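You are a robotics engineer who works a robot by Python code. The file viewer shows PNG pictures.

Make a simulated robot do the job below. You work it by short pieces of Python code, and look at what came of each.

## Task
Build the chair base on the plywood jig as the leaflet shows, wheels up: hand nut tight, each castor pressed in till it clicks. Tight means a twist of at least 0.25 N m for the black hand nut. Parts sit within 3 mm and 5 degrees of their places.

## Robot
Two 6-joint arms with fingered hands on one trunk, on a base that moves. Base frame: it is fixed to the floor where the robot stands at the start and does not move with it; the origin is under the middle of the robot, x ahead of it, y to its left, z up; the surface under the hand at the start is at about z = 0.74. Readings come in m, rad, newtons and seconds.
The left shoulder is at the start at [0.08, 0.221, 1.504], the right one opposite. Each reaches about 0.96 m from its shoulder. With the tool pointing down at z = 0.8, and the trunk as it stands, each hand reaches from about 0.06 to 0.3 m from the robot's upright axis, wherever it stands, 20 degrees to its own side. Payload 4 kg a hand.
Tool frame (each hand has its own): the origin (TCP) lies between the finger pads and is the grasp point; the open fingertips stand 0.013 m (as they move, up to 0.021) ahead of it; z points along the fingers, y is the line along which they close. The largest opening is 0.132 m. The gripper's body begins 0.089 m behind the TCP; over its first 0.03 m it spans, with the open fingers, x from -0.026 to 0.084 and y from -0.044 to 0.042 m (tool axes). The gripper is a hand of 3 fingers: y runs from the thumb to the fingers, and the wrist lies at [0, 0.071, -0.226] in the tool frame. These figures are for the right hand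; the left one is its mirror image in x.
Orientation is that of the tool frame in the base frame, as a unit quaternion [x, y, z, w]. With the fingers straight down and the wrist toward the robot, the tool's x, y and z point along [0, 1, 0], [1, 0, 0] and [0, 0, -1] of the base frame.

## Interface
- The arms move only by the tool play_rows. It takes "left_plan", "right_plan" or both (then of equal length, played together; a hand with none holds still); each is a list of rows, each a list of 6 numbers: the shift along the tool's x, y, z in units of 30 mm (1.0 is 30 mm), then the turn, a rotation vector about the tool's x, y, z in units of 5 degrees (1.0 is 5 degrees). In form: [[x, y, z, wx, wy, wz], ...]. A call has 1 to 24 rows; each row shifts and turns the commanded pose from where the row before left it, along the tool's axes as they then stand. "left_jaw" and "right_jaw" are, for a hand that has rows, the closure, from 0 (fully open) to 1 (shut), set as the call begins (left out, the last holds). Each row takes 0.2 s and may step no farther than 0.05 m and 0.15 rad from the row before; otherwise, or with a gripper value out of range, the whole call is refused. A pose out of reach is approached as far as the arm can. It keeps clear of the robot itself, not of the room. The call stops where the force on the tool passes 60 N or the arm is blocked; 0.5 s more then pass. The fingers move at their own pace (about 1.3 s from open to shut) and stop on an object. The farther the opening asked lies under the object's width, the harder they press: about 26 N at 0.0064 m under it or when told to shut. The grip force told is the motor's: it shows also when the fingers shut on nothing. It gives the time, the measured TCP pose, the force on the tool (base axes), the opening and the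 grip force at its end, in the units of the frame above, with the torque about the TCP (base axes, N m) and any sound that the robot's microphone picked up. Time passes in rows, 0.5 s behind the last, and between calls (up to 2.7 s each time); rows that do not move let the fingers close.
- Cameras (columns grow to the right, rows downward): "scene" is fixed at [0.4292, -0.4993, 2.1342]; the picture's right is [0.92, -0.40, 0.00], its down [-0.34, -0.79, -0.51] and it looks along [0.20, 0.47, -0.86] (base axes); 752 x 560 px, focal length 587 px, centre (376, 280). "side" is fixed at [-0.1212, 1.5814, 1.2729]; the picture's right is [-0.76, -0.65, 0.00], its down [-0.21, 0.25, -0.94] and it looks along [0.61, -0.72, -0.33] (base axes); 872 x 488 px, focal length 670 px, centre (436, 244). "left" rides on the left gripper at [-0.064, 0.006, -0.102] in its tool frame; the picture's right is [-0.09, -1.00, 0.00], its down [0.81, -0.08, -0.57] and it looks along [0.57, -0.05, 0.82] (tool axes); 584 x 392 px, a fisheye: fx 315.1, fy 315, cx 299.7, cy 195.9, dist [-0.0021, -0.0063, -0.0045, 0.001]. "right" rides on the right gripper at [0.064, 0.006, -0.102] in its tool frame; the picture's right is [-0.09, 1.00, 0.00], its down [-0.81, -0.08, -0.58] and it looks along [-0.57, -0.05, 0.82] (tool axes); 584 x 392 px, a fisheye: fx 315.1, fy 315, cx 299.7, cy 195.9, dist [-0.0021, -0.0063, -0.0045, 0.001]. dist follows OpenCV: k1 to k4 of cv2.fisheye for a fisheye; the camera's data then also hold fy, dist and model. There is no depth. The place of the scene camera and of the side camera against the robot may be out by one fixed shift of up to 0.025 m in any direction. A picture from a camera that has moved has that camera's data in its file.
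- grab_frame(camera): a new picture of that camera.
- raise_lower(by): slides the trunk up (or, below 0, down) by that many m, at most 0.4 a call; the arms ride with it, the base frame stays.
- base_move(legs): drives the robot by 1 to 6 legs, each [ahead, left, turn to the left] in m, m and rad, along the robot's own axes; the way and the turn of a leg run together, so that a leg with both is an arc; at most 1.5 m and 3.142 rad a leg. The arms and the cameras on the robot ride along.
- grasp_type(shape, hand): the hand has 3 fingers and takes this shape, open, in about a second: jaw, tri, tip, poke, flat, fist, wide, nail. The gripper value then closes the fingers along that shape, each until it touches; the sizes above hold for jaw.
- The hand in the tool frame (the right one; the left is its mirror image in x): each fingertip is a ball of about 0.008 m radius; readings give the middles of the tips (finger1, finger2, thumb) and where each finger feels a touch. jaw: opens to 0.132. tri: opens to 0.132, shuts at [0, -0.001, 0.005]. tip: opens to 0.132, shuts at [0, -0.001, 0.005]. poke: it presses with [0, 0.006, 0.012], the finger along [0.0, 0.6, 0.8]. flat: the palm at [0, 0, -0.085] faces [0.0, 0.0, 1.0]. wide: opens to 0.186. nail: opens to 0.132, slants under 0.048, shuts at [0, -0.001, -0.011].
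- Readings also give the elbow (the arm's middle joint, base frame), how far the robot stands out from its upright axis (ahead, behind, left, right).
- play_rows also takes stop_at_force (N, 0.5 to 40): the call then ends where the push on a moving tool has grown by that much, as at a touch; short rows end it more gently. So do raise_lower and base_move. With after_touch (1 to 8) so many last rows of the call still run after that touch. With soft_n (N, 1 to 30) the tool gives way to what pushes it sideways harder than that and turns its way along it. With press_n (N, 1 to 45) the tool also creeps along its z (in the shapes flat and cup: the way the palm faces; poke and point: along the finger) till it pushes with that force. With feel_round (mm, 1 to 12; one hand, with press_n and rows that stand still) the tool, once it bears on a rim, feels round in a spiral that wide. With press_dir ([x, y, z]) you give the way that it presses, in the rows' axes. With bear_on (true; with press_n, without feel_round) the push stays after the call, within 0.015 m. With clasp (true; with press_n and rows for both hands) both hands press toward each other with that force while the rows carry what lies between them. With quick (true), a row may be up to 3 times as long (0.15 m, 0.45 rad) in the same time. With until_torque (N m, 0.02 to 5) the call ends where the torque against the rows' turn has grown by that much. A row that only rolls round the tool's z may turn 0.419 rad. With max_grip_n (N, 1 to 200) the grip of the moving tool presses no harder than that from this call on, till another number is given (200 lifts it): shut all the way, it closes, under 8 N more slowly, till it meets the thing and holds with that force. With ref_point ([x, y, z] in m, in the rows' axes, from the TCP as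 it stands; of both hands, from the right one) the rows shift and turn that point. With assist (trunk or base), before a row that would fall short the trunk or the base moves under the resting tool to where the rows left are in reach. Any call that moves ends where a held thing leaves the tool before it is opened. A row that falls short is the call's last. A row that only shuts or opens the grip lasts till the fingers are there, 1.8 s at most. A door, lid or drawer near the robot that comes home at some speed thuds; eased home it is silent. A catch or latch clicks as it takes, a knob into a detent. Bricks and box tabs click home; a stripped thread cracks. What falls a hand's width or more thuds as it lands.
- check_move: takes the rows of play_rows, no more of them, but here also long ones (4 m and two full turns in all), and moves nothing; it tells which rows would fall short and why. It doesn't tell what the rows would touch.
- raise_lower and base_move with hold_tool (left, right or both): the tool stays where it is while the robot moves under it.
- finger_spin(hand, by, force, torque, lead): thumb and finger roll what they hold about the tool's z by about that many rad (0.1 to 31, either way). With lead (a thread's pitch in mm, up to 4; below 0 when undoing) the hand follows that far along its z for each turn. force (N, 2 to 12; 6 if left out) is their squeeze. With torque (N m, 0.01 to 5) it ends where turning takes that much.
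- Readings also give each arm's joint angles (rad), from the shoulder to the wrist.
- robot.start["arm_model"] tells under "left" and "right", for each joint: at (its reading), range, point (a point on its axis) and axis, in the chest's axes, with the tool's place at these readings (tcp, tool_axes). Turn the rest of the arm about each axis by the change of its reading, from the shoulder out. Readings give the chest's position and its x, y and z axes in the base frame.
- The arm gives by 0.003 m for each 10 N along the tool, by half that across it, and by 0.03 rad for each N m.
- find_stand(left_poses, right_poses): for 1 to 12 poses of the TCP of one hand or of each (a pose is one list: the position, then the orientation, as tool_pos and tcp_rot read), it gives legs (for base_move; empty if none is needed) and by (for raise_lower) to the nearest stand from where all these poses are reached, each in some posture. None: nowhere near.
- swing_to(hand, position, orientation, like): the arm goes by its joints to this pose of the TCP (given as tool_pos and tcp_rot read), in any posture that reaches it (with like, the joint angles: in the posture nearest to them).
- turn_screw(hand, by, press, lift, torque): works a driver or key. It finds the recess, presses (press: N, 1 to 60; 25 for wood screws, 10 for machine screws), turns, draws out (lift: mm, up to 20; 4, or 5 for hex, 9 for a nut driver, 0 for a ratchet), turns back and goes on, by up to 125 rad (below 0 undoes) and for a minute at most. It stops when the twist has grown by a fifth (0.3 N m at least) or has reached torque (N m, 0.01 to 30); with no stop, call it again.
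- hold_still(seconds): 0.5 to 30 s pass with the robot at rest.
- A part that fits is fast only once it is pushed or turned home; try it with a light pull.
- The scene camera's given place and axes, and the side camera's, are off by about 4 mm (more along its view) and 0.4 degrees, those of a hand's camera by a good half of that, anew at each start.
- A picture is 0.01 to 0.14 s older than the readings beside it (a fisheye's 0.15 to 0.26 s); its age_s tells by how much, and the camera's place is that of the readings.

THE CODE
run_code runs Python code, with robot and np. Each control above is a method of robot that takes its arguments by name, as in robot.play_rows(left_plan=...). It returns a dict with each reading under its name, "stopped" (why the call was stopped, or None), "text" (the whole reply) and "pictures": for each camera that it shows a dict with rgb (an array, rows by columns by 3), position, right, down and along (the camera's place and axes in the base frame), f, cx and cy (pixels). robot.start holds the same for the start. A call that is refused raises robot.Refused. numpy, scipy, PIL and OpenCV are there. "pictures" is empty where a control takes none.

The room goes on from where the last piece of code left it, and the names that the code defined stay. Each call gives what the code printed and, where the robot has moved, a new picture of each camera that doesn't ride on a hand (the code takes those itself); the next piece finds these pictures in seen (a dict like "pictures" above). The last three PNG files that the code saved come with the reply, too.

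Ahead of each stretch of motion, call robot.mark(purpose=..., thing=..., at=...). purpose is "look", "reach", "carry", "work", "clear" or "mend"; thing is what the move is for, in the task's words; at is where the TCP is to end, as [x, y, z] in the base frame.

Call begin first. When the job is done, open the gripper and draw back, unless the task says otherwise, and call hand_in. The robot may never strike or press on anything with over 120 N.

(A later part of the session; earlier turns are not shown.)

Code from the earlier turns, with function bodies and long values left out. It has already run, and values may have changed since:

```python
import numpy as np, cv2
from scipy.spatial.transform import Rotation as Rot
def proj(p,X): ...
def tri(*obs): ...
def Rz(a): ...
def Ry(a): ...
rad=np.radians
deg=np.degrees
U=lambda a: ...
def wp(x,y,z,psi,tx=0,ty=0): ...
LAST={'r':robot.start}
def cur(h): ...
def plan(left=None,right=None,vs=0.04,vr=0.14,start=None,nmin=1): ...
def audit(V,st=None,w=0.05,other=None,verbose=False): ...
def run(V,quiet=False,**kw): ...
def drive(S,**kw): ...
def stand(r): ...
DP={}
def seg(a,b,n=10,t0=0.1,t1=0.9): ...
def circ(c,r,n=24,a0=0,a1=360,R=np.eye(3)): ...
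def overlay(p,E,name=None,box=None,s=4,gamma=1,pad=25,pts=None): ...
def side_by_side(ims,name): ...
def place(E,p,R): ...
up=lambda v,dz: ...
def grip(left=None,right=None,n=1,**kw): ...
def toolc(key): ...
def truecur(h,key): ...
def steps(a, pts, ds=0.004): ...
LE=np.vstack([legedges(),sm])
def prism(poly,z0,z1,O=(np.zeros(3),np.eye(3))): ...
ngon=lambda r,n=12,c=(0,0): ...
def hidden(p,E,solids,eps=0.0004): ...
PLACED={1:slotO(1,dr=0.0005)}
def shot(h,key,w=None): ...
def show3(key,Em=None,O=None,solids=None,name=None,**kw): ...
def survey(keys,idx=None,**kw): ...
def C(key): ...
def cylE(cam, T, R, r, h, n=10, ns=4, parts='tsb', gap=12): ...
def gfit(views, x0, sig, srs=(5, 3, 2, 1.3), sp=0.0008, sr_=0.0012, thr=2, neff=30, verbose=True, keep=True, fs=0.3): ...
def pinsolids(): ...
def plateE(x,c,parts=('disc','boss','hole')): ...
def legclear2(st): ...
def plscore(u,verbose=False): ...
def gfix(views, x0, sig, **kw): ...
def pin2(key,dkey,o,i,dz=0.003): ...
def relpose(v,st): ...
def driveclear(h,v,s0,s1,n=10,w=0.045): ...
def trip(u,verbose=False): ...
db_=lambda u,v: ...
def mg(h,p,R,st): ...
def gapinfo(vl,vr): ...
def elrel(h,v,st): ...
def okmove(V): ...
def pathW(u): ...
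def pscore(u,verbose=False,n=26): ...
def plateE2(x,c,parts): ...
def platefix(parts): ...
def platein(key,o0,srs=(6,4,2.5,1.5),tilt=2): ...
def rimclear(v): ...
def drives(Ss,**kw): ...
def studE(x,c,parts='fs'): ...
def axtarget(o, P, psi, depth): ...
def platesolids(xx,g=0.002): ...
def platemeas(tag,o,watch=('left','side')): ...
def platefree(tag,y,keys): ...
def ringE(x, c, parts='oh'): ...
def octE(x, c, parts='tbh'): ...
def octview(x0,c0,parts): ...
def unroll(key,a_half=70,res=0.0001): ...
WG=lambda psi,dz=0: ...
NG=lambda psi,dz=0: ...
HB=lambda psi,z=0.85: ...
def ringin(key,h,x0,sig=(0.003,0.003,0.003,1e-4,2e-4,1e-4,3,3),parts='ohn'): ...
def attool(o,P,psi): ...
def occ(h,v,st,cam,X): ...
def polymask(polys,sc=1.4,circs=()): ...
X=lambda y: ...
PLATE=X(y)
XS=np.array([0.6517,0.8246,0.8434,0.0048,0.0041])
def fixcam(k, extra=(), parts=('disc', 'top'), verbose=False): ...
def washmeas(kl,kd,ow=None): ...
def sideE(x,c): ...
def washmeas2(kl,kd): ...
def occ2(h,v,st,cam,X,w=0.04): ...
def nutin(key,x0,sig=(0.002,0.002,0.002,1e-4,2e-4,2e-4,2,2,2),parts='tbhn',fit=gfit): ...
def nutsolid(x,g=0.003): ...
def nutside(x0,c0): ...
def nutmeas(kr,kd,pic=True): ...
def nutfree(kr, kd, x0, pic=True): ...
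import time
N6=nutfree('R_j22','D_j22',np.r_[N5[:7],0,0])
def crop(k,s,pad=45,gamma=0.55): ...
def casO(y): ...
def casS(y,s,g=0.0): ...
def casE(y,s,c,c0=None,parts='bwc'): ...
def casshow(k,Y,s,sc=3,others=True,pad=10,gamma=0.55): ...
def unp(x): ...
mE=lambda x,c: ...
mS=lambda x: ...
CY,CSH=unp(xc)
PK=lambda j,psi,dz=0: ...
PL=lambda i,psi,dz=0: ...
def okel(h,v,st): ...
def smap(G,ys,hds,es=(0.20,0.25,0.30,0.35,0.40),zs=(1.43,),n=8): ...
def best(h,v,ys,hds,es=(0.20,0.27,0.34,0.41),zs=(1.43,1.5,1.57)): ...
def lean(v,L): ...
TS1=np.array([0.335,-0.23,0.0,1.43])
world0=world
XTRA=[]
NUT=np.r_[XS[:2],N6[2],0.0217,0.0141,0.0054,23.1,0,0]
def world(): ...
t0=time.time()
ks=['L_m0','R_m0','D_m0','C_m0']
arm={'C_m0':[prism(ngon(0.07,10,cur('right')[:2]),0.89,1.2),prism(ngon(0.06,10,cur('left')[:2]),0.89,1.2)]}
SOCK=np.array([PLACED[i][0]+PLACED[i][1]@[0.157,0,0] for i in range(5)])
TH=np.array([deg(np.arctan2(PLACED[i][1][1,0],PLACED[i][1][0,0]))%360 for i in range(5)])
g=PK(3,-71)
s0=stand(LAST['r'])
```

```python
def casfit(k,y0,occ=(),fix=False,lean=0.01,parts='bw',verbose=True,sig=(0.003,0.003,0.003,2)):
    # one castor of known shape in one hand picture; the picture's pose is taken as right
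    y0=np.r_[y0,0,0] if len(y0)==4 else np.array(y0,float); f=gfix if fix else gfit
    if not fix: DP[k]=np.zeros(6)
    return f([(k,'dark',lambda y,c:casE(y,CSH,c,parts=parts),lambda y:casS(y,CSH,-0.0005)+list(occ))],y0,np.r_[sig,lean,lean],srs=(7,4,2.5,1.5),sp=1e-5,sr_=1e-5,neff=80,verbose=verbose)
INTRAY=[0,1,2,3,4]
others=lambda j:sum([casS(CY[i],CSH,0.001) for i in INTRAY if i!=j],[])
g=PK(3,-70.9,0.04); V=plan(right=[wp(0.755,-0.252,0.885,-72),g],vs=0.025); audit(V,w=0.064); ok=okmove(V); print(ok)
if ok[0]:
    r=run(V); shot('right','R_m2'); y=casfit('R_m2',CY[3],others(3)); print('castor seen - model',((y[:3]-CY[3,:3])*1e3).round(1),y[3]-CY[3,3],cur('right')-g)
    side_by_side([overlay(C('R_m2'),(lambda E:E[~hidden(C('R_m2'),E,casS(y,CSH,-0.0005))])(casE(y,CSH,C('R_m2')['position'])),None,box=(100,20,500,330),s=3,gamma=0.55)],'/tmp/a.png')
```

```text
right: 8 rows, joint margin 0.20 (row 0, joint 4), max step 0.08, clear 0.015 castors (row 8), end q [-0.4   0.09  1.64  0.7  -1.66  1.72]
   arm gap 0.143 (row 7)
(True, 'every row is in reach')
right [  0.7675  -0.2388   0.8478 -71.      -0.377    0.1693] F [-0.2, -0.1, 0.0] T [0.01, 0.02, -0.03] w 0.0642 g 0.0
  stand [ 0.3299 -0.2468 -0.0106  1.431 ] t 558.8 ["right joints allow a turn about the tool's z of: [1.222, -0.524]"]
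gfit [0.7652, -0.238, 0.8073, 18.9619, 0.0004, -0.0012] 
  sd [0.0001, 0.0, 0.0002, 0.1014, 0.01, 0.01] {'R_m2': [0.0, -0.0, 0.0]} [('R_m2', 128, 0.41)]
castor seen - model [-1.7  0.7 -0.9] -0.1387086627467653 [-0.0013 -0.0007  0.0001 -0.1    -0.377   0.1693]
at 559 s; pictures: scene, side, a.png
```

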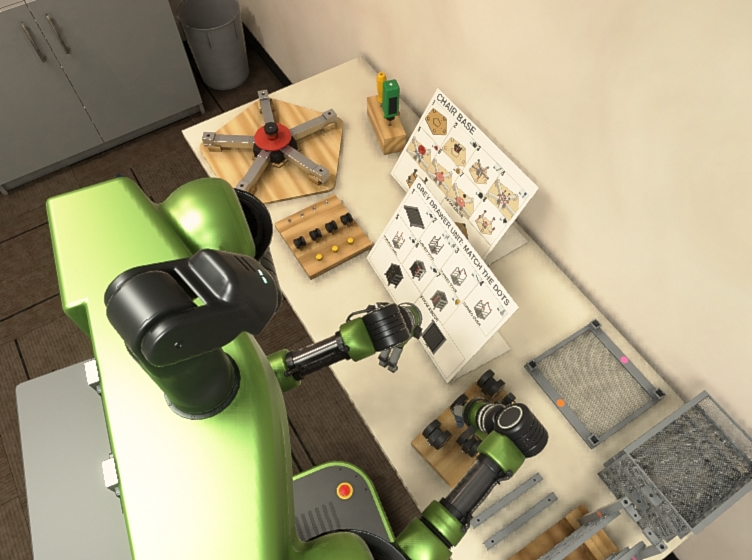

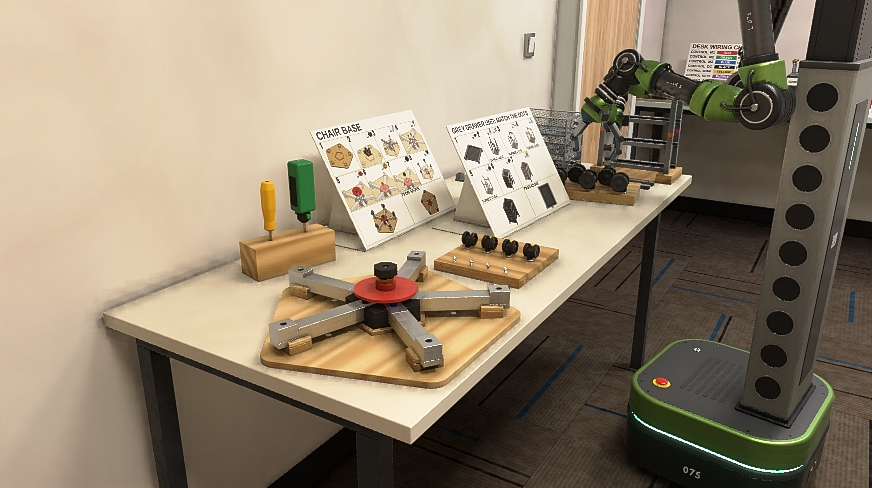

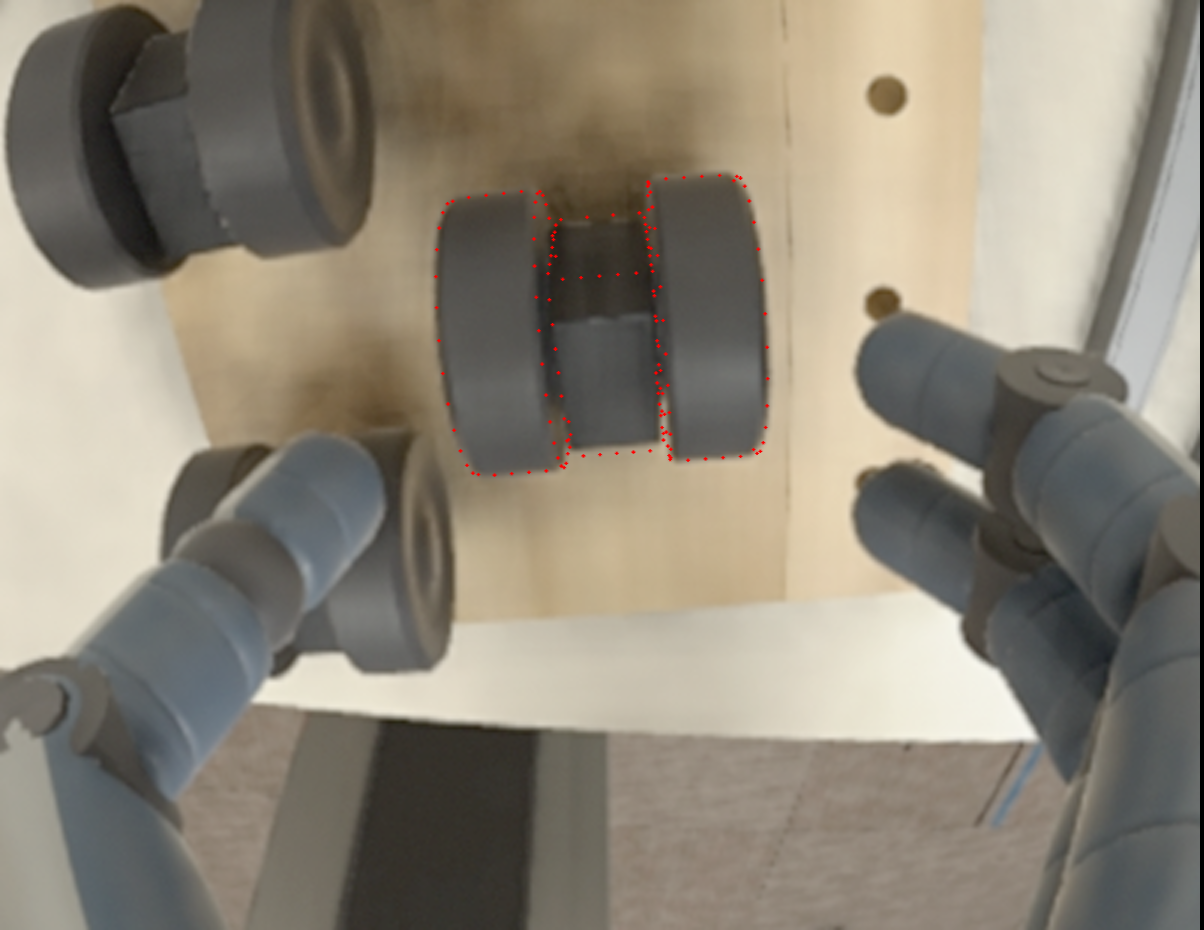

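```python
from functools import lru_cache
# shape: 0 half width; 1,2 wheel u,z; 3 radius; 4,5 inner, outer y; 6..13 body corners (u,z): top-, top+, bottom+, bottom-; 14 stem u; 15 collar radius; 16 collar z
CSH=np.array([0.0084,0.0044,-0.0085,0.0244,0.0092,0.0243,-0.0158,-0.0017,0.0117,0.006,0.017,-0.028,-0.0165,-0.0344,-0.008,0.009,-0.038])
RW=np.array([[1,0,0],[0,0,-1],[0,1,0.]])
def casS(y,s,g=0.0):
    O=casO(y); Rw=O[1]@RW; c=O[0]+O[1]@[s[1],0,s[2]]; Q=s[6:14].reshape(4,2); m=Q.mean(0); Q=Q+g*1.4*(Q-m)/np.linalg.norm(Q-m,axis=1)[:,None]
    return [prism(Q,-s[0]-g,s[0]+g,(O[0],Rw)),prism(ngon(s[3]+g,28),s[4]-g,s[5]+g,(c,Rw)),prism(ngon(s[3]+g,28),-s[5]-g,-s[4]+g,(c,Rw))]
@lru_cache(4096)
def _casE(yb,sb,cb,parts):
    y,s,c=np.frombuffer(yb),np.frombuffer(sb),np.frombuffer(cb); p,R=casO(y); E=[]; W=s[0]; Q=s[6:14].reshape(4,2); cl=R.T@(c-p)
    if 'b' in parts:
        for i in range(4):
            a,b=Q[i],Q[(i+1)%4]; E.append(seg([a[0],-W,a[1]],[a[0],W,a[1]],8,0.12,0.88))
            if i!=2:
                for sy in (-1,1): E.append(seg([a[0],sy*W,a[1]],[b[0],sy*W,b[1]],5))
    if 'w' in parts:
        cw=np.array([s[1],0,s[2]]); cc=RW.T@(cl-cw); a=deg(np.arctan2(cc[1],cc[0])); w=deg(np.arccos(min(s[3]/np.hypot(*cc[:2]),1)))
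        for sy in (-1,1):
            for t in (s[4],s[5]): E.append(circ(cw+RW[:,2]*sy*t,s[3]-0.0005,30,a,a+360,RW))
            for sg in (-1,1):
                o=RW@np.r_[s[3]*U(a+sg*w),0]; E.append(seg(cw+o+RW[:,2]*sy*s[4],cw+o+RW[:,2]*sy*s[5],6,0.2,0.8))
    if 'c' in parts: E.append(circ([s[14],0,s[16]],s[15],7,150,210))
    return place(np.vstack(E),p,R)
def casE(y,s,c,parts='bw'): return _casE(np.array(y,float).tobytes(),np.array(s,float).tobytes(),np.array(c,float).tobytes(),parts)
js=(3,4)
def unp(x): return [np.r_[x[14+3*i:16+3*i],0.8082,x[16+3*i]] for i in range(len(js))],np.r_[x[:14],CSH[14:]]
mE=lambda x,c:np.vstack([casE(y,unp(x)[1],c) for y in unp(x)[0]]); mS=lambda x:sum([casS(y,unp(x)[1],-0.0005) for y in unp(x)[0]],[])+sum([casS(CY[i],unp(x)[1],0.0005) for i in (0,1,2)],[])
x0=np.r_[CSH[:14],np.ravel([CY[j,[0,1,3]] for j in js])]; sig=np.r_[0.001,1e-5,0.001,[0.001]*3,[0.003]*8,[0.002,0.002,1]*2]
DP['R_m2']=np.r_[CY[3,:3]-y[:3],0,0,0]; KS=['R0','R_e3','L_g8','L_i7','R_m2','L_m1']
t0=time.time(); xc=gfit([(k,'dark',mE,mS) for k in KS],x0,sig,srs=(5,3,1.5),neff=120,sp=0.0015,sr_=0.002); print(time.time()-t0)
Y,S_=unp(xc)
side_by_side([casshow('R0',Y,S_,sc=4),casshow('R_m2',Y,S_,sc=4)],'/tmp/a.png'); side_by_side([casshow('L_i7',Y,S_)],'/tmp/b.png'); side_by_side([casshow('L_g8',Y,S_),casshow('R_e3',Y,S_)],'/tmp/c.png')
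```

```text
gfit [0.0082, 0.0044, -0.0086, 0.0245, 0.0092, 0.0244, -0.0163, -0.0016, 0.012, 0.0061, 0.0166, -0.0285, -0.0164, -0.0349, 0.7663, -0.2388, 19.0239, 0.8511, -0.2097, 19.0033] 
  sd [0.0, 0.0, 0.0006, 0.0001, 0.0, 0.0001, 0.0001, 0.0006, 0.0001, 0.0006, 0.0002, 0.0009, 0.0001, 0.0007, 0.0006, 0.0006, 0.079, 0.0006, 0.0006, 0.0771] {'R0': [0.7, 0.3, 0.1], 'R_e3': [-1.1, -0.2, -0.1], 'L_g8': [-0.6, 0.1, -1.5], 'L_i7': [0.2, 1.1, 1.8], 'R_m2': [1.1, -0.7, 0.7], 'L_m1': [0.4, -0.4, -0.7]} [('R0', 243, 0.33), ('R_e3', 162, 0.38), ('L_g8', 176, 0.34), ('L_i7', 210, 0.44), ('R_m2', 157, 0.38), ('L_m1', 214, 0.36)]
32.82459259033203
at 559 s; pictures: a.png, b.png, c.png
```

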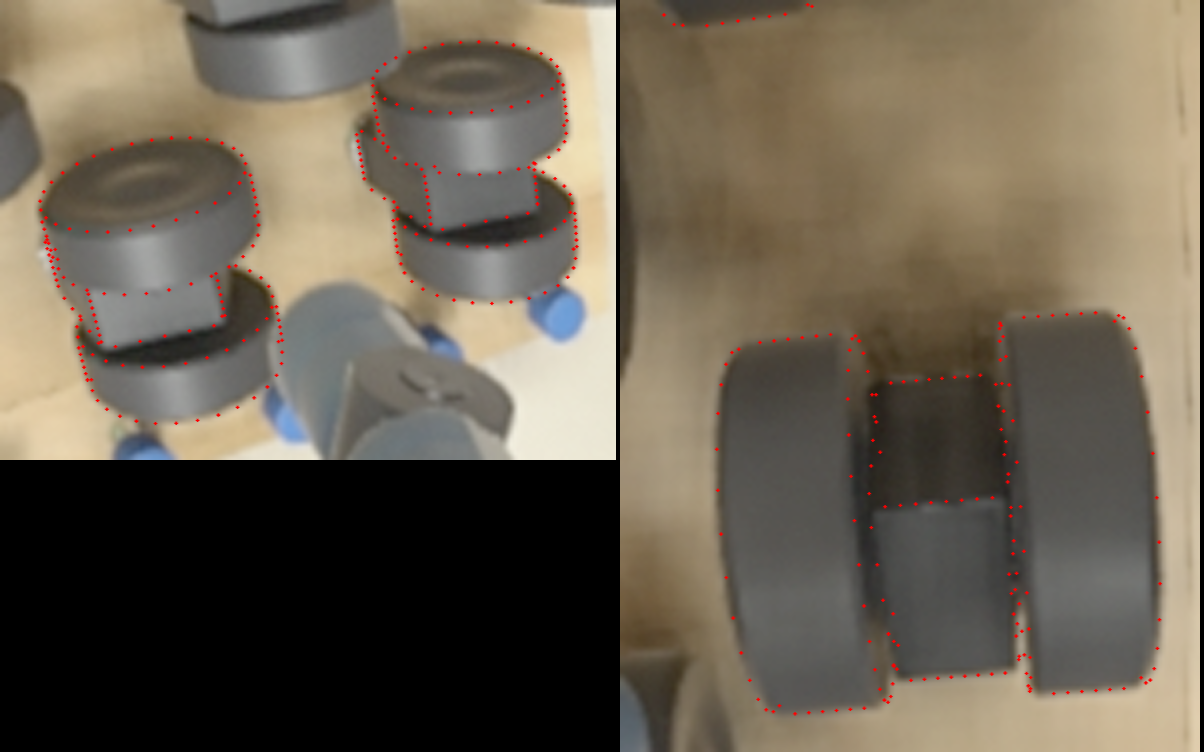

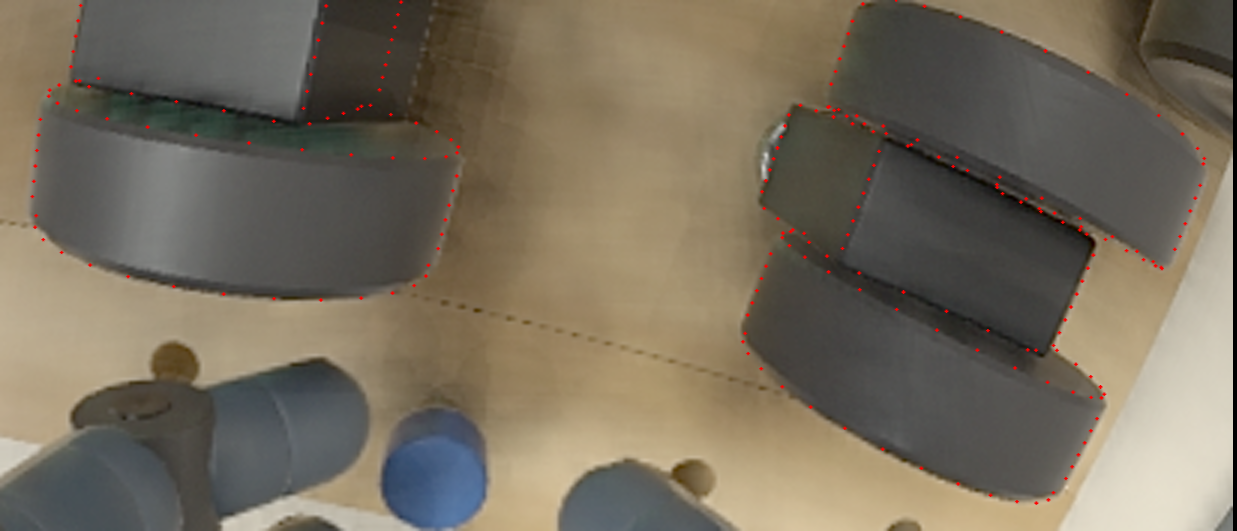

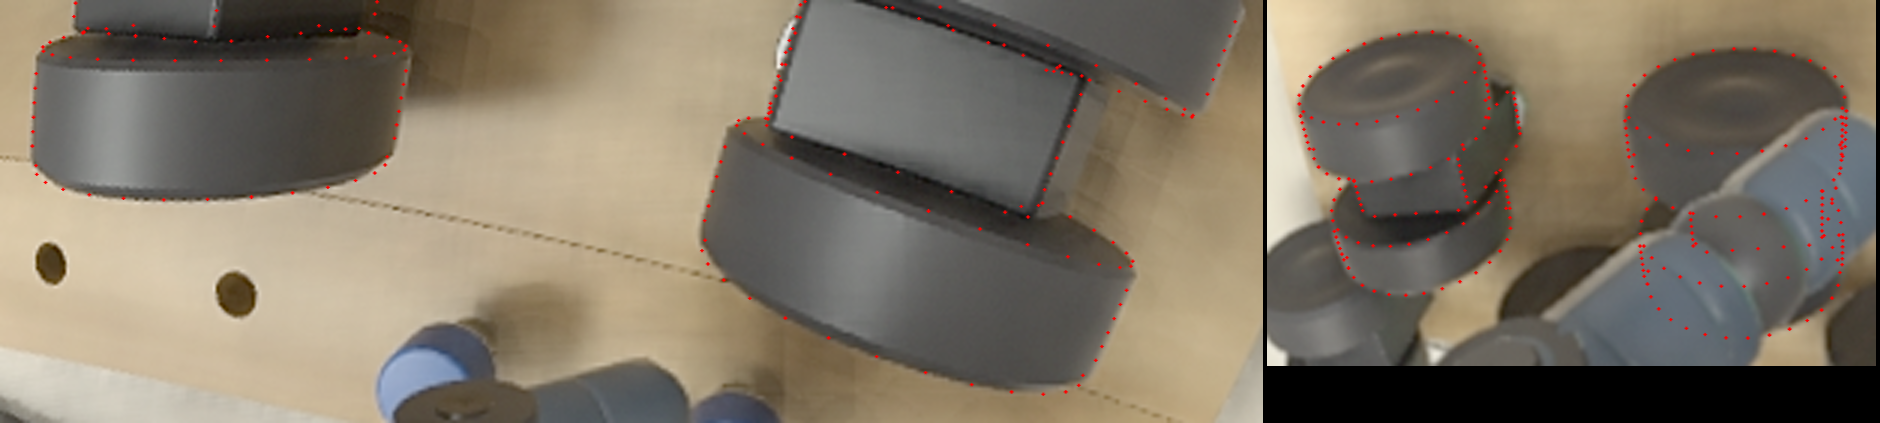

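```python
x0=xc.copy(); x0[10:12]=[0.0223,-0.0115]; xc=gfit([(k,'dark',mE,mS) for k in KS],x0,sig,srs=(4,2.5,1.5),neff=120,sp=0.0015,sr_=0.002)
Y,CSH=unp(xc); CY[3]=Y[0]; CY[4]=Y[1]; CY[:3,:2]+=[-0.0005,-0.0001]
side_by_side([casshow('L_i7',Y,CSH,sc=2),casshow('R_m2',Y,CSH,sc=3)],'/tmp/a.png')
a=cur('right'); d=PK(3,CY[3,3]-90)-truecur('right','R_m2'); d[4:]=0; d[:2]*=0.8; print(d); assert np.hypot(*d[:2])<0.005 and -0.05<d[2]<-0.03
V=plan(right=[a+d*[1,1,0.35,1,0,0],a+d],vs=0.012); r=run(V); shot('right','R_m3'); shot('left','L_m3')
y=casfit('R_m3',CY[3],others(3)); p,R=toolc('R_m3'); print('castor origin in tool',(R.T@(y[:3]-p)).round(4),'yaw-psi',y[3]-cur('right')[3])
side_by_side([casshow('R_m3',[y],CSH,sc=3,pad=60),casshow('L_m3',CY,CSH,sc=3,pad=30)],'/tmp/b.png')
```

```text
gfit [0.0081, 0.0044, -0.0086, 0.0245, 0.0092, 0.0244, -0.0162, -0.0014, 0.0115, 0.0062, 0.0216, -0.0126, -0.0163, -0.0351, 0.7662, -0.2388, 19.053, 0.851, -0.2097, 18.9585] 
  sd [0.0, 0.0, 0.0006, 0.0001, 0.0, 0.0001, 0.0001, 0.0006, 0.0001, 0.0006, 0.0001, 0.0006, 0.0001, 0.0007, 0.0006, 0.0006, 0.0793, 0.0006, 0.0006, 0.0782] {'R0': [0.7, 0.1, -0.1], 'R_e3': [-1.2, -0.3, -0.0], 'L_g8': [-0.6, 0.1, -1.4], 'L_i7': [-0.0, 1.1, 1.5], 'R_m2': [0.8, -0.7, 0.8], 'L_m1': [0.3, -0.3, -0.6]} [('R0', 252, 0.33), ('R_e3', 163, 0.36), ('L_g8', 189, 0.33), ('L_i7', 219, 0.4), ('R_m2', 157, 0.41), ('L_m1', 215, 0.38)]
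[-0.0001  0.0011 -0.0402  0.0712  0.      0.    ]
right [  0.7672  -0.2385   0.8061 -71.      -0.2639   0.1883] F [-0.1, -0.1, -0.1] T [0.02, -0.02, -0.01] w 0.0642 g 0.1
  stand [ 0.3298 -0.2468 -0.0106  1.431 ] t 560.5 ["right joints allow a turn about the tool's z of: [1.222, -0.873]"]
gfit [0.7654, -0.239, 0.8086, 18.9769, 0.0003, -0.0001] 
  sd [0.0001, 0.0, 0.0001, 0.0845, 0.01, 0.01] {'R_m3': [0.0, 0.0, -0.0]} [('R_m3', 147, 0.44)]
castor origin in tool [-0.0017 -0.0005 -0.0022] yaw-psi 89.97692757863119
at 560 s; pictures: scene, side, a.png, b.png
```

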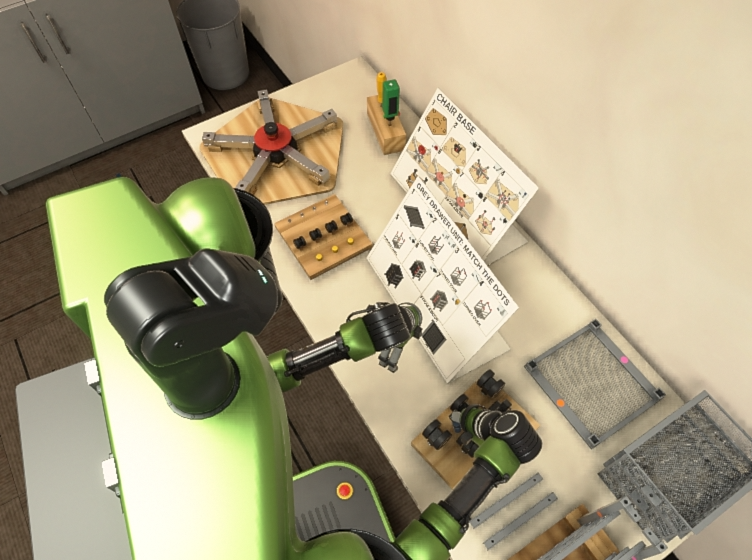

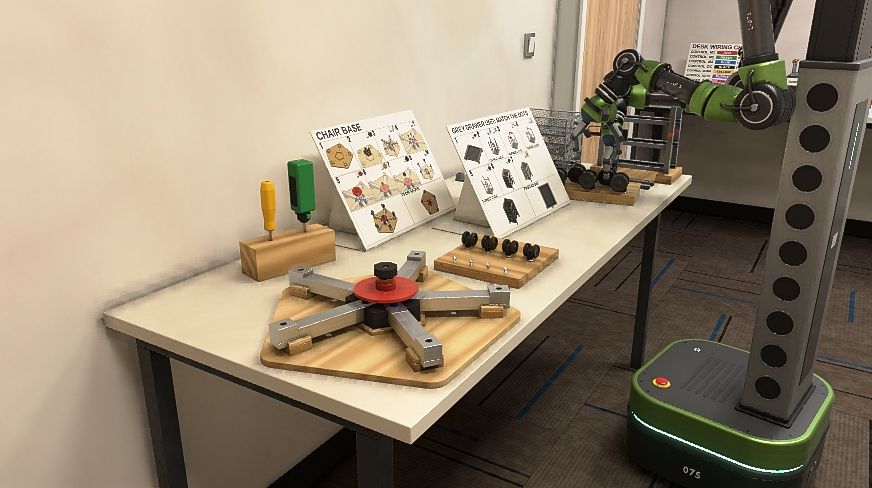

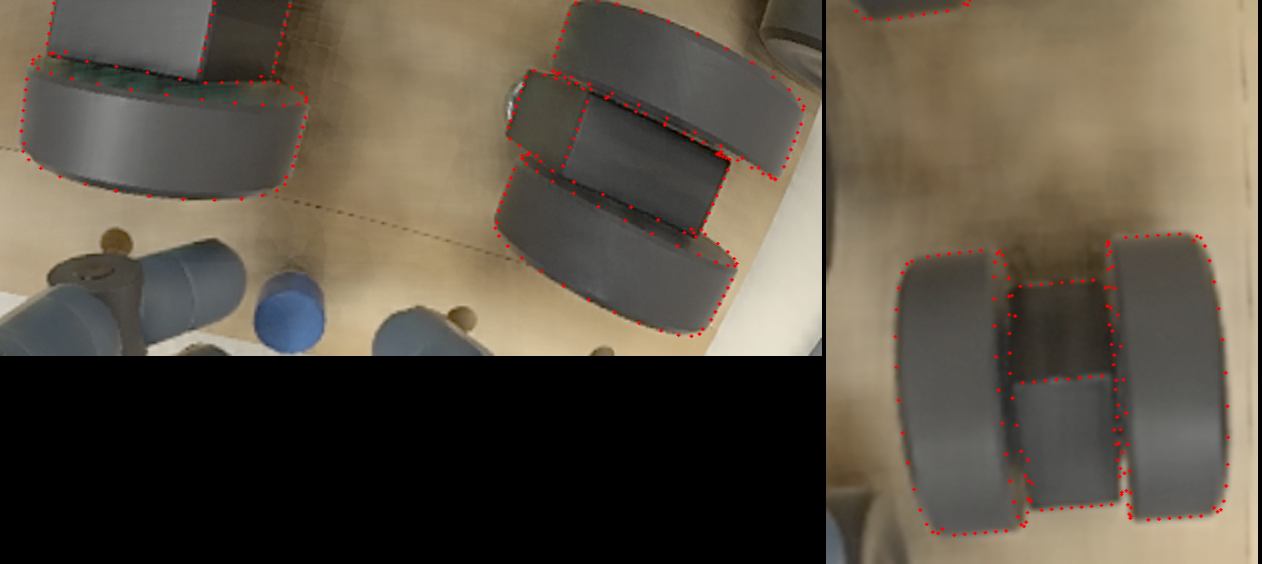

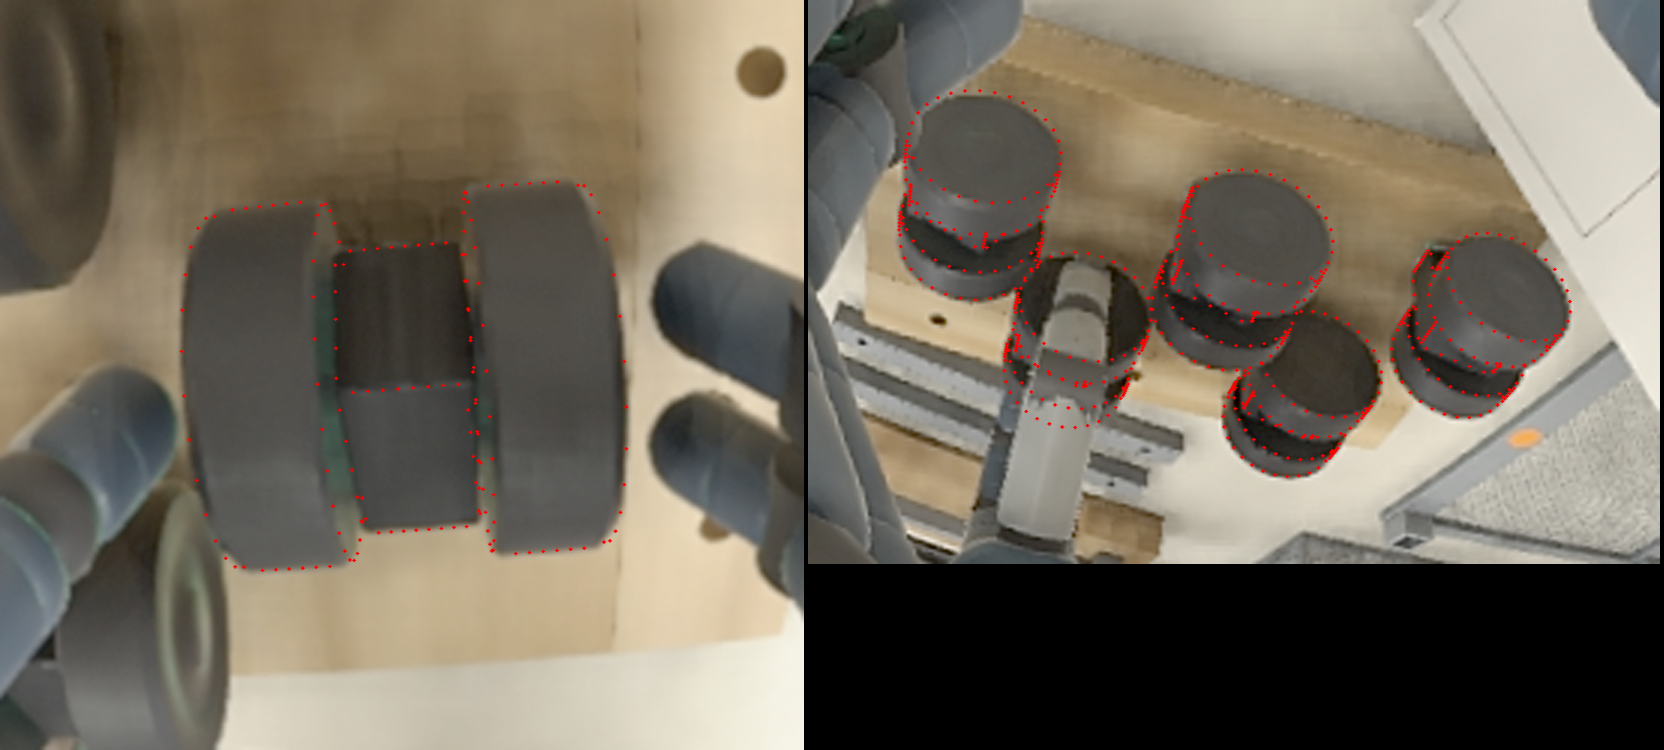

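```python
r=grip(right=1.0,n=1,max_grip_n=200); shot('right','R_m4'); shot('left','L_m4')
y4=casfit('R_m4',y,others(3),lean=2); p,R=toolc('R_m4'); print('castor origin in tool',(R.T@(y4[:3]-p)).round(4))
robot.mark(purpose='carry',thing='castor',at=[float(x) for x in PL(4,0)[:3]])
a=cur('right'); r=run({'right':steps(a,[up(a,0.034)],0.005)},stop_at_force=7)
if not r['stopped']:
    a=cur('right'); r=run(plan(right=[up(a,0.035)],vs=0.02))
shot('right','R_m5'); shot('left','L_m5')
side_by_side([overlay(C('R_m5'),None,None,box=(150,0,450,290),s=3,gamma=0.55),overlay(C('L_m5'),None,None,box=(200,230,380,392),s=5,gamma=0.55)],'/tmp/a.png')
```

```text
right [  0.7672  -0.2384   0.8057 -71.      -0.2639   0.1883] F [0.4, -0.5, -0.2] T [0.01, -0.03, -0.01] w 0.046 g 25.8
  stand [ 0.3299 -0.2467 -0.0106  1.431 ] t 561.9 ["right joints allow a turn about the tool's z of: [1.222, -0.873]", 'right_touch: [[0.013, 0.0247, 0.005], [-0.0123, 0.026, 0.0055], [0.0001, -0.0238, 0.0034]]']
  tips [[0.012, 0.0307, 0.0051], [-0.0109, 0.0303, 0.0041], [-0.0004, -0.03, 0.0031]]
gfit [0.7653, -0.24, 0.8091, 18.8229, -0.0651, -0.7046] 
  sd [0.0001, 0.0, 0.0001, 0.0861, 0.2445, 0.1266] {'R_m4': [0.0, 0.0, -0.0]} [('R_m4', 136, 0.4)]
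castor origin in tool [-0.0021  0.0005 -0.0031]
right [  0.7692  -0.2383   0.8417 -71.      -0.2639   0.1883] F [0.2, -1.5, 0.3] T [0.03, 0.01, -0.02] w 0.0459 g 25.8
  stand [ 0.3299 -0.2468 -0.0106  1.431 ] t 563.9 ["right joints allow a turn about the tool's z of: [1.222, -0.524]", 'right_touch: [[0.0121, 0.0264, 0.0051], [-0.0105, 0.0262, 0.005], [0.0, -0.0236, 0.0031]]']
right [  0.769   -0.2363   0.8758 -71.      -0.2639   0.1883] F [0.3, 0.1, -0.4] T [-0.03, 0.02, -0.01] w 0.0459 g 25.8
  stand [ 0.33   -0.2467 -0.0106  1.431 ] t 565.1 ["right joints allow a turn about the tool's z of: [1.222, -0.524]", 'right_touch: [[0.0125, 0.0259, 0.0057], [-0.0118, 0.0262, 0.0049], [0.0001, -0.0238, 0.0032]]']
at 565 s; pictures: scene, side, a.png
```

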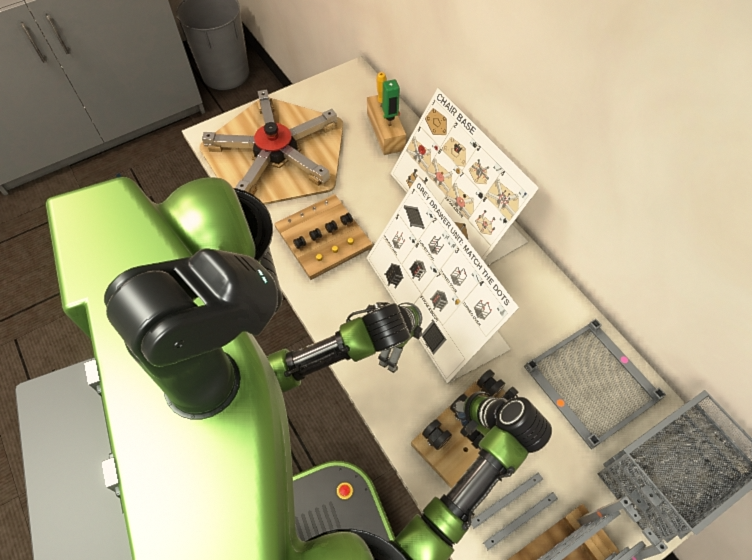

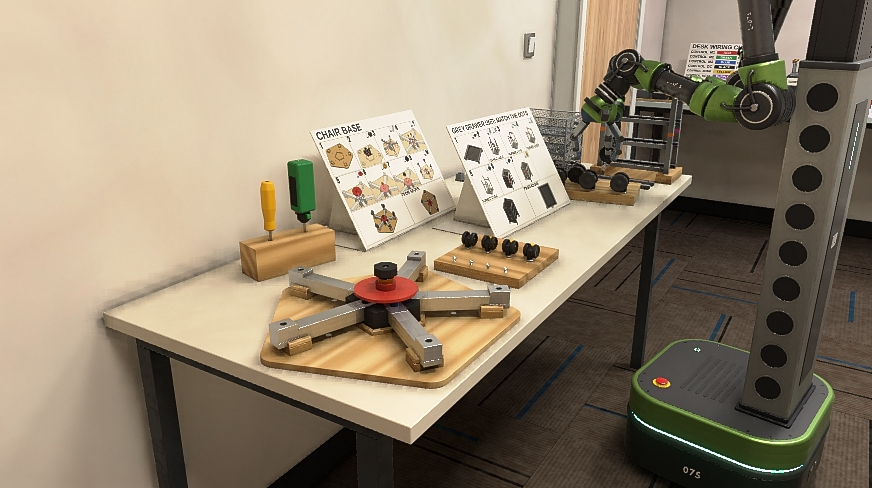

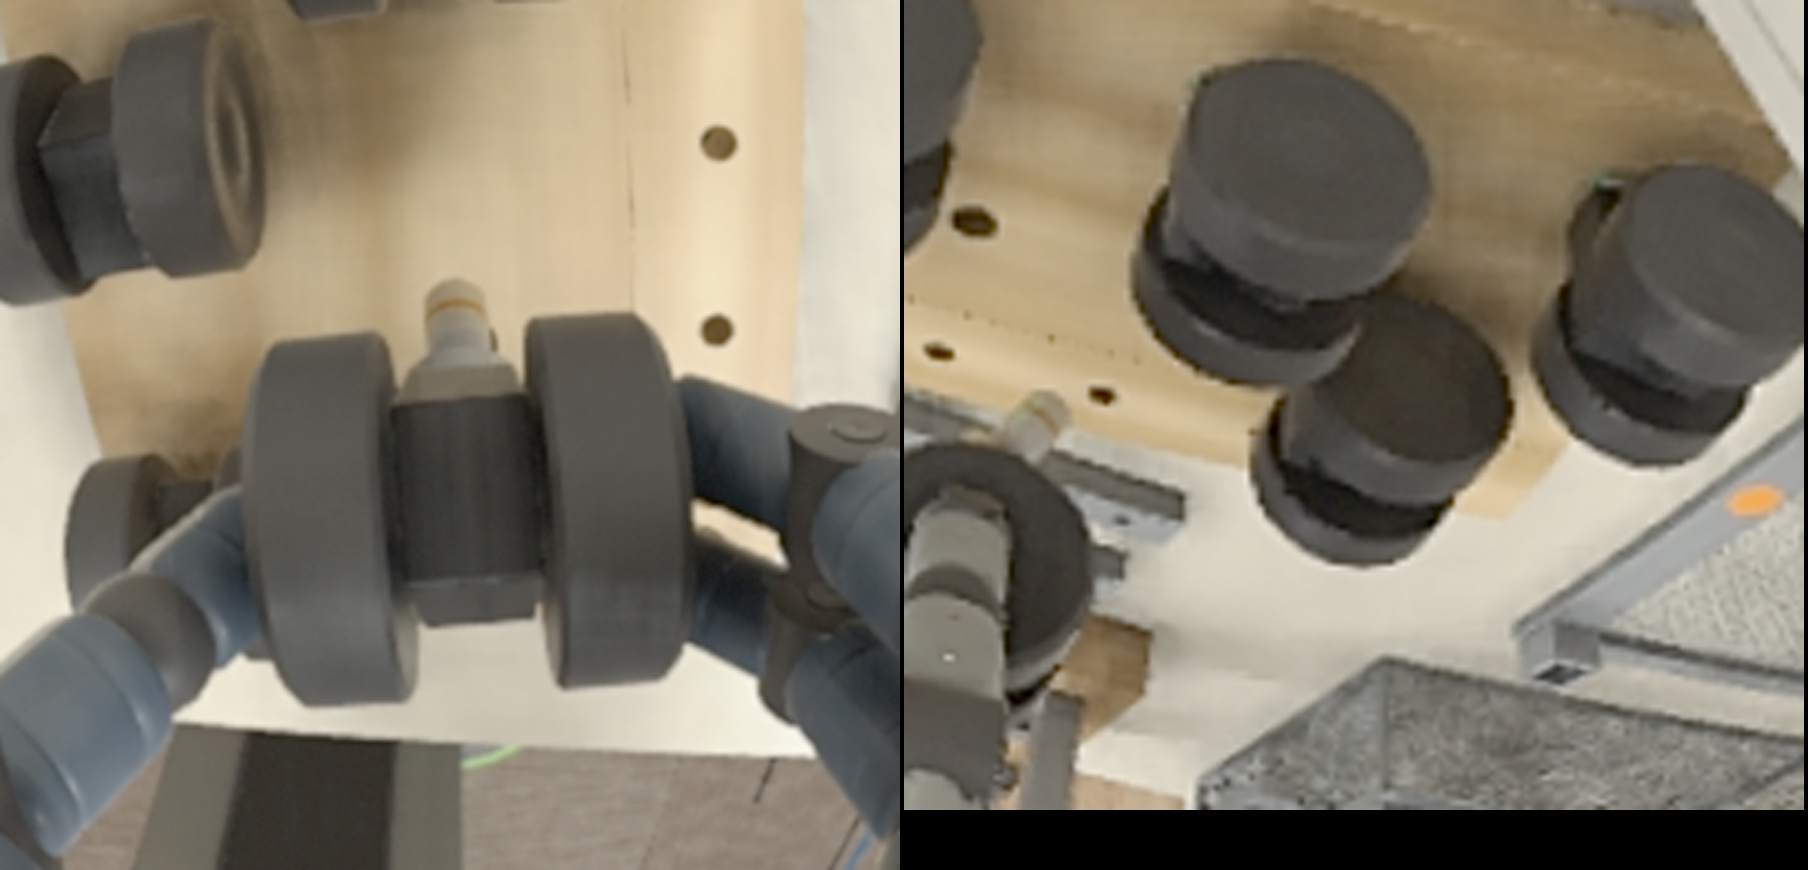

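```python
INTRAY.remove(3)
# the left camera's pose from the castors still in the tray
def trayfix(k,occ=()):
    DP[k]=np.zeros(6); S=sum([casS(CY[i],CSH,-0.0005) for i in INTRAY],[])+list(occ)
    gfit([(k,'dark',lambda x,c:np.vstack([casE(CY[i],CSH,c) for i in INTRAY]),lambda x:S)],[0],[1],srs=(5,3,1.5),sp=0.0015,sr_=0.002,neff=60)
p,R=toolc('R_m5'); hs=[prism(ngon(0.04,10,p[:2]),p[2]-0.035,p[2]+0.2)]
trayfix('L_m5',hs); trayfix('R_m5',hs)
pl=C('L_m5')
hx=gfix([('L_m5','rgb',lambda x,c:circ(np.r_[x[:3]],x[3],16))],np.r_[CY[3,:2]-0.008*U(19),0.768,0.0058],[0.004,0.004,0.0003,0.001],srs=(5,3,1.5))
print('hole in castor axes',(Rz(-rad(CY[3,3]))@(hx[:3]-CY[3,:3])).round(4))
side_by_side([overlay(C('R_m5'),None,None,box=(255,75,345,165),s=9,gamma=0.6),overlay(pl,circ(hx[:3],hx[3],16),None,box=(180,255,270,345),s=9,gamma=0.6)],'/tmp/a.png')
```

```text
gfit [0.0] 
  sd [1.0] {'L_m5': [-0.0, 0.7, -0.6]} [('L_m5', 461, 0.39)]
gfit [0.0] 
  sd [1.0] {'R_m5': [-0.2, 0.3, -3.0]} [('R_m5', 150, 0.39)]
gfit [0.7581, -0.2408, 0.768, 0.0056] 
  sd [0.0002, 0.0004, 0.0003, 0.0001] {'L_m5': [0.0, -0.0, 0.0]} [('L_m5', 16, 0.08)]
hole in castor axes [-0.0083  0.0007 -0.0402]
at 565 s; pictures: a.png
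```

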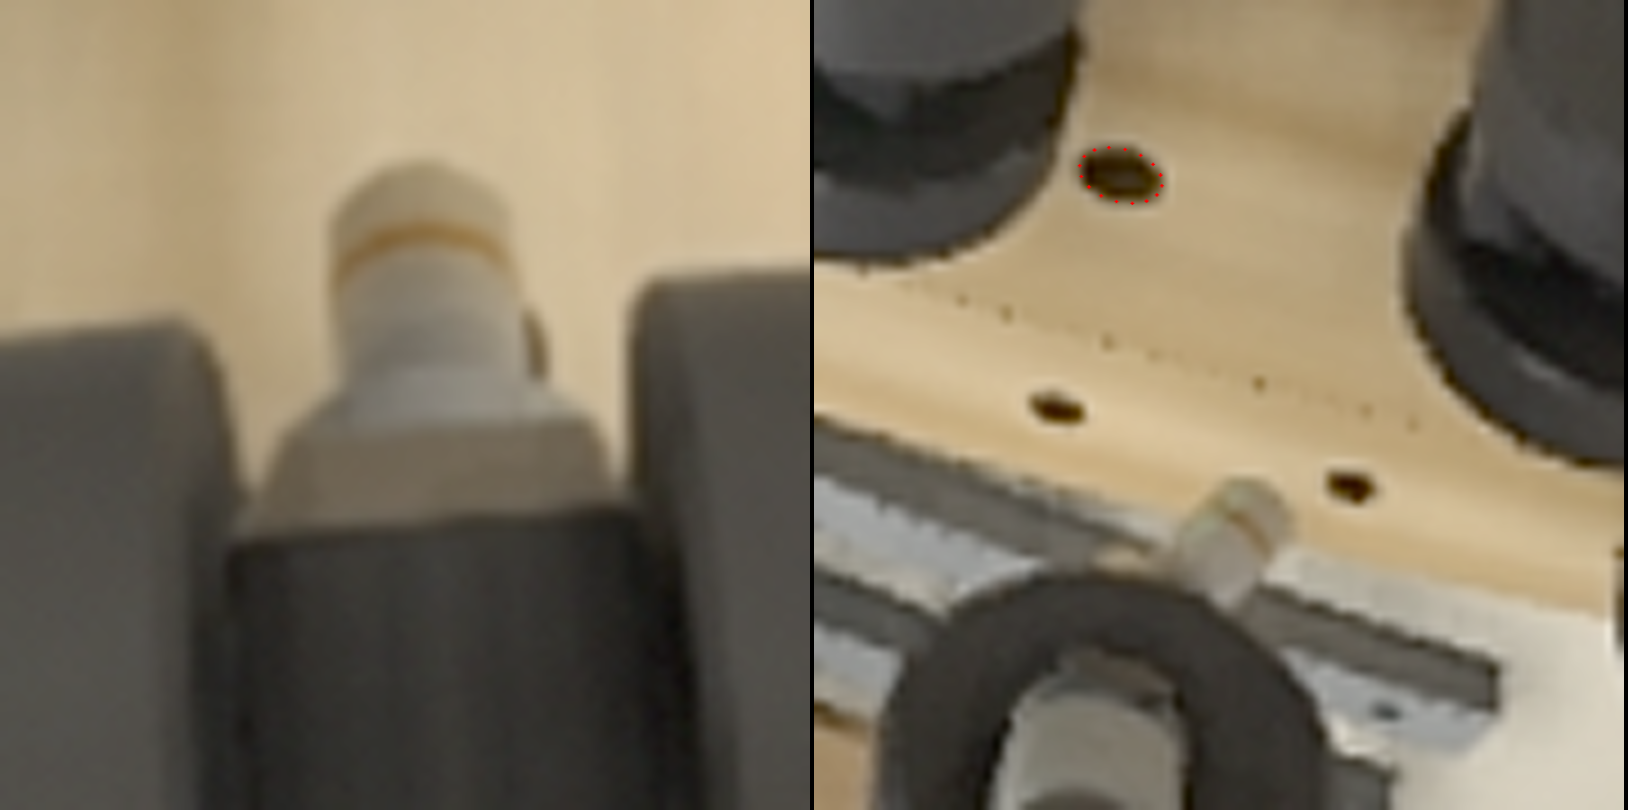

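```python
# held castor: y = axle x,y,z, yaw (stem->axle heading), swing (tip toward +u), roll;  st_ = stem u, radius, tip z, ring z (all from the axle)
STM=np.array([-0.0127,0.0053,-0.0555,-0.050])
def cR(y): return Rz(rad(y[3]))@Rot.from_rotvec([rad(y[5]),0,0]).as_matrix()@Ry(-rad(y[4]))
def cOld(y):
    R=cR(y); return y[:3]-R@[CSH[1],0,CSH[2]],R
def heldS(y,g=0.0,s=None):
    s=CSH if s is None else s; O=cOld(y); Rw=O[1]@RW; Q=np.vstack([s[6:12].reshape(3,2),[[0.0,s[13]],s[12:14]]]); m=Q.mean(0); Q=Q+g*1.4*(Q-m)/np.linalg.norm(Q-m,axis=1)[:,None]
    return [prism(Q,-s[0]-g,s[0]+g,(O[0],Rw)),prism(ngon(s[3]+g,28),s[4]-g,s[5]+g,(y[:3],Rw)),prism(ngon(s[3]+g,28),-s[5]-g,-s[4]+g,(y[:3],Rw))]
def tipof(y,m=None):
    m=STM if m is None else m; return y[:3]+cR(y)@[m[0],0,m[2]]
def stemS(y,g=0.0): return [prism(ngon(STM[1]+g,16,(STM[0],0)),STM[2]-g,-0.026,(y[:3],cR(y))),prism(ngon(0.009+g,16,(STM[0],0)),-0.0316-g,-0.026,(y[:3],cR(y)))]
def heldE(y,c,parts='bws',m=None):
    m=STM if m is None else m; p,R=cOld(y); E=[]; cl=R.T@(np.array(c)-p)
    if 'w' in parts:
        # wheel outlines do not depend on the swing
        y0=np.r_[y[:4],0,y[5]]; p0,R0_=cOld(y0); E.append(place(casE([0,0,0,0],CSH,R0_.T@(np.array(c)-p0),'w'),p0,R0_))
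    if 'b' in parts:
        W=CSH[0]; Q=CSH[6:14].reshape(4,2); E.append(place(np.vstack([seg([a[0],-W,a[1]],[a[0],W,a[1]],10,0.15,0.85) for a in Q]),p,R))
    if 's' in parts:
        T=y[:3]+R@[m[0],0,m[2]+0.02]; E.append(cylE(c,T,R,m[1],0.0185,parts='s',ns=8))
    if 't' in parts:
        T=y[:3]+R@[m[0],0,m[2]+0.02]; E.append(cylE(c,T,R,m[1]-0.0005,0.02,parts='b',n=9,gap=50))
    return np.vstack(E)
def heldshow(k,y,s=4,parts='bwst',pad=12,extra=None,gamma=0.55,m=None):
    p=C(k); E=heldE(y,p['position'],parts,m); E=E[~hidden(p,E,heldS(y,-0.0005))]
    if extra is not None: E=np.vstack([E,extra])
    uv=proj(p,E[:,:3]); H,W=p['rgb'].shape[:2]; E=E[(uv[:,0]>0)&(uv[:,0]<W-1)&(uv[:,1]>0)&(uv[:,1]<H-1)]
    return overlay(p,E,None,s=s,pad=pad,gamma=gamma)
p4,R4=toolc('R_m4'); AXo=R4.T@(casO(y4)[0]+casO(y4)[1]@[CSH[1],0,CSH[2]]-p4); print('axle in tool',AXo)
p,R=toolc('R_m5'); yh=np.r_[p+R@AXo,18.9,30,0]
T_,e=tri((C('R_m5'),255+420/9,75+225/9),(C('L_m5'),180+(1258-814)/9,255+508/9)); print('tip by eye',Rz(-rad(18.9))@(T_-yh[:3]),e)
side_by_side([heldshow('R_m5',yh),heldshow('L_m5',yh,8)],'/tmp/a.png')
```

```text
axle in tool [0.0024 0.0005 0.0055]
tip by eye [ 0.0123  0.001  -0.0537] [0.0001 0.0001]
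at 565 s; pictures: a.png
```

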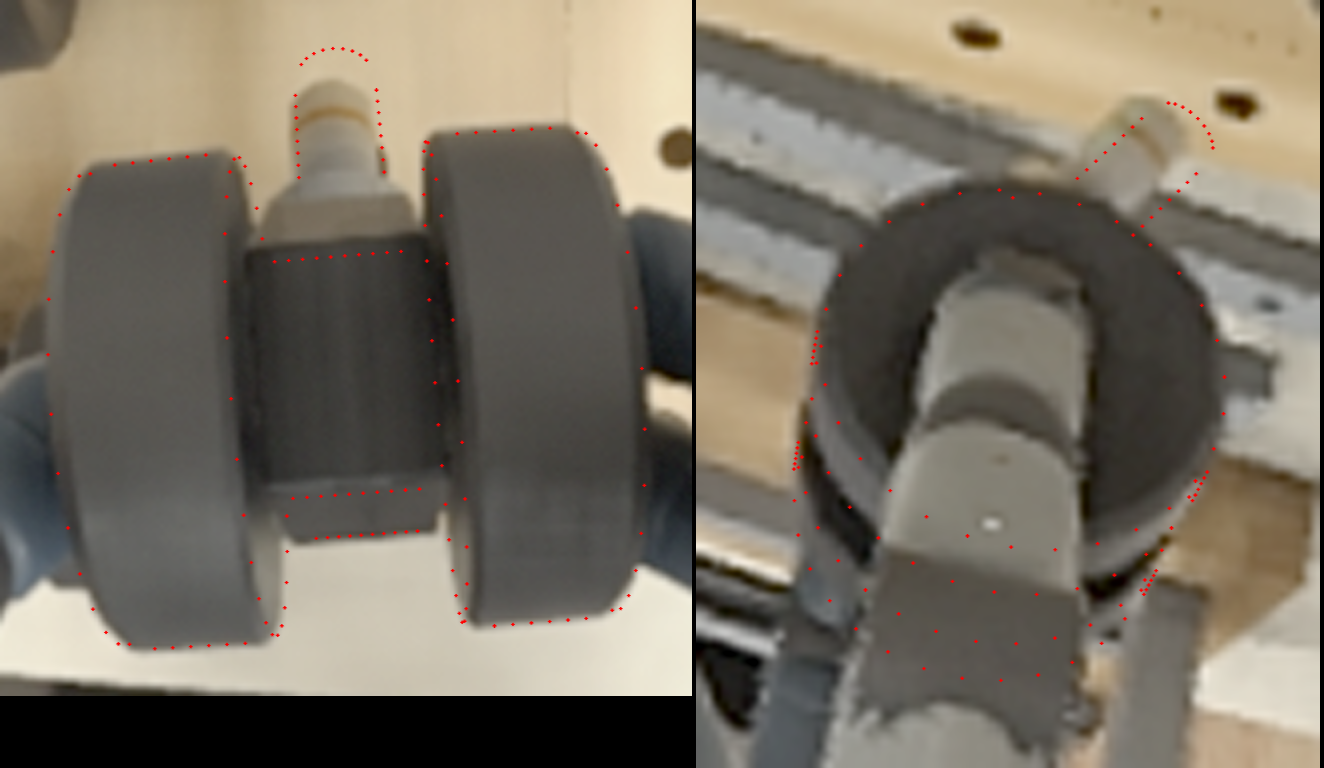

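```python
yh[4]=26.5
thumb=[prism(ngon(0.013,8,(p+R@[0,-0.04,0])[:2]),p[2]-0.016,p[2]+0.1)]
M_=lambda x:np.r_[STM[0],x[6],x[7],STM[3]]
x=gfix([('R_m5','dark',lambda x,c:heldE(x[:6],c,'bw'),lambda x:heldS(x[:6],-0.0005)),('R_m5','rgb',lambda x,c:heldE(x[:6],c,'st',M_(x)),lambda x:heldS(x[:6],-0.0005)),
        ('L_m5','dark',lambda x,c:heldE(x[:6],c,'w'),lambda x:heldS(x[:6],-0.0005)+thumb),('L_m5','rgb',lambda x,c:heldE(x[:6],c,'st',M_(x)),lambda x:heldS(x[:6],-0.0005))],
       np.r_[yh,0.0053,-0.0545],[0.002,0.002,0.002,1,3,1,0.0005,0.002],srs=(4,2.5,1.5),sp=0.0005,sr_=0.0006,neff=60)
yh=x[:6]; STM=M_(x); print('axle in tool',(R.T@(yh[:3]-p)).round(4),'tip from axle',(Rz(-rad(yh[3]))@(tipof(yh)-yh[:3])).round(4))
side_by_side([heldshow('R_m5',yh,5),heldshow('L_m5',yh,9)],'/tmp/a.png')
```

```text
gfit [0.771, -0.2362, 0.8672, 18.8731, 26.4343, 0.9231, 0.0055, -0.0528] 
  sd [0.0004, 0.0004, 0.0004, 0.0978, 0.1331, 0.0656, 0.0001, 0.0002] {'R_m5': [-0.2, 0.1, -0.1], 'L_m5': [0.2, -0.1, 0.1]} [('R_m5', 110, 0.54), ('R_m5', 23, 0.27), ('L_m5', 66, 0.42), ('L_m5', 22, 0.43)]
axle in tool [0.0025 0.0002 0.0061] tip from axle [ 0.0121  0.0009 -0.053 ]
at 565 s; pictures: a.png
```

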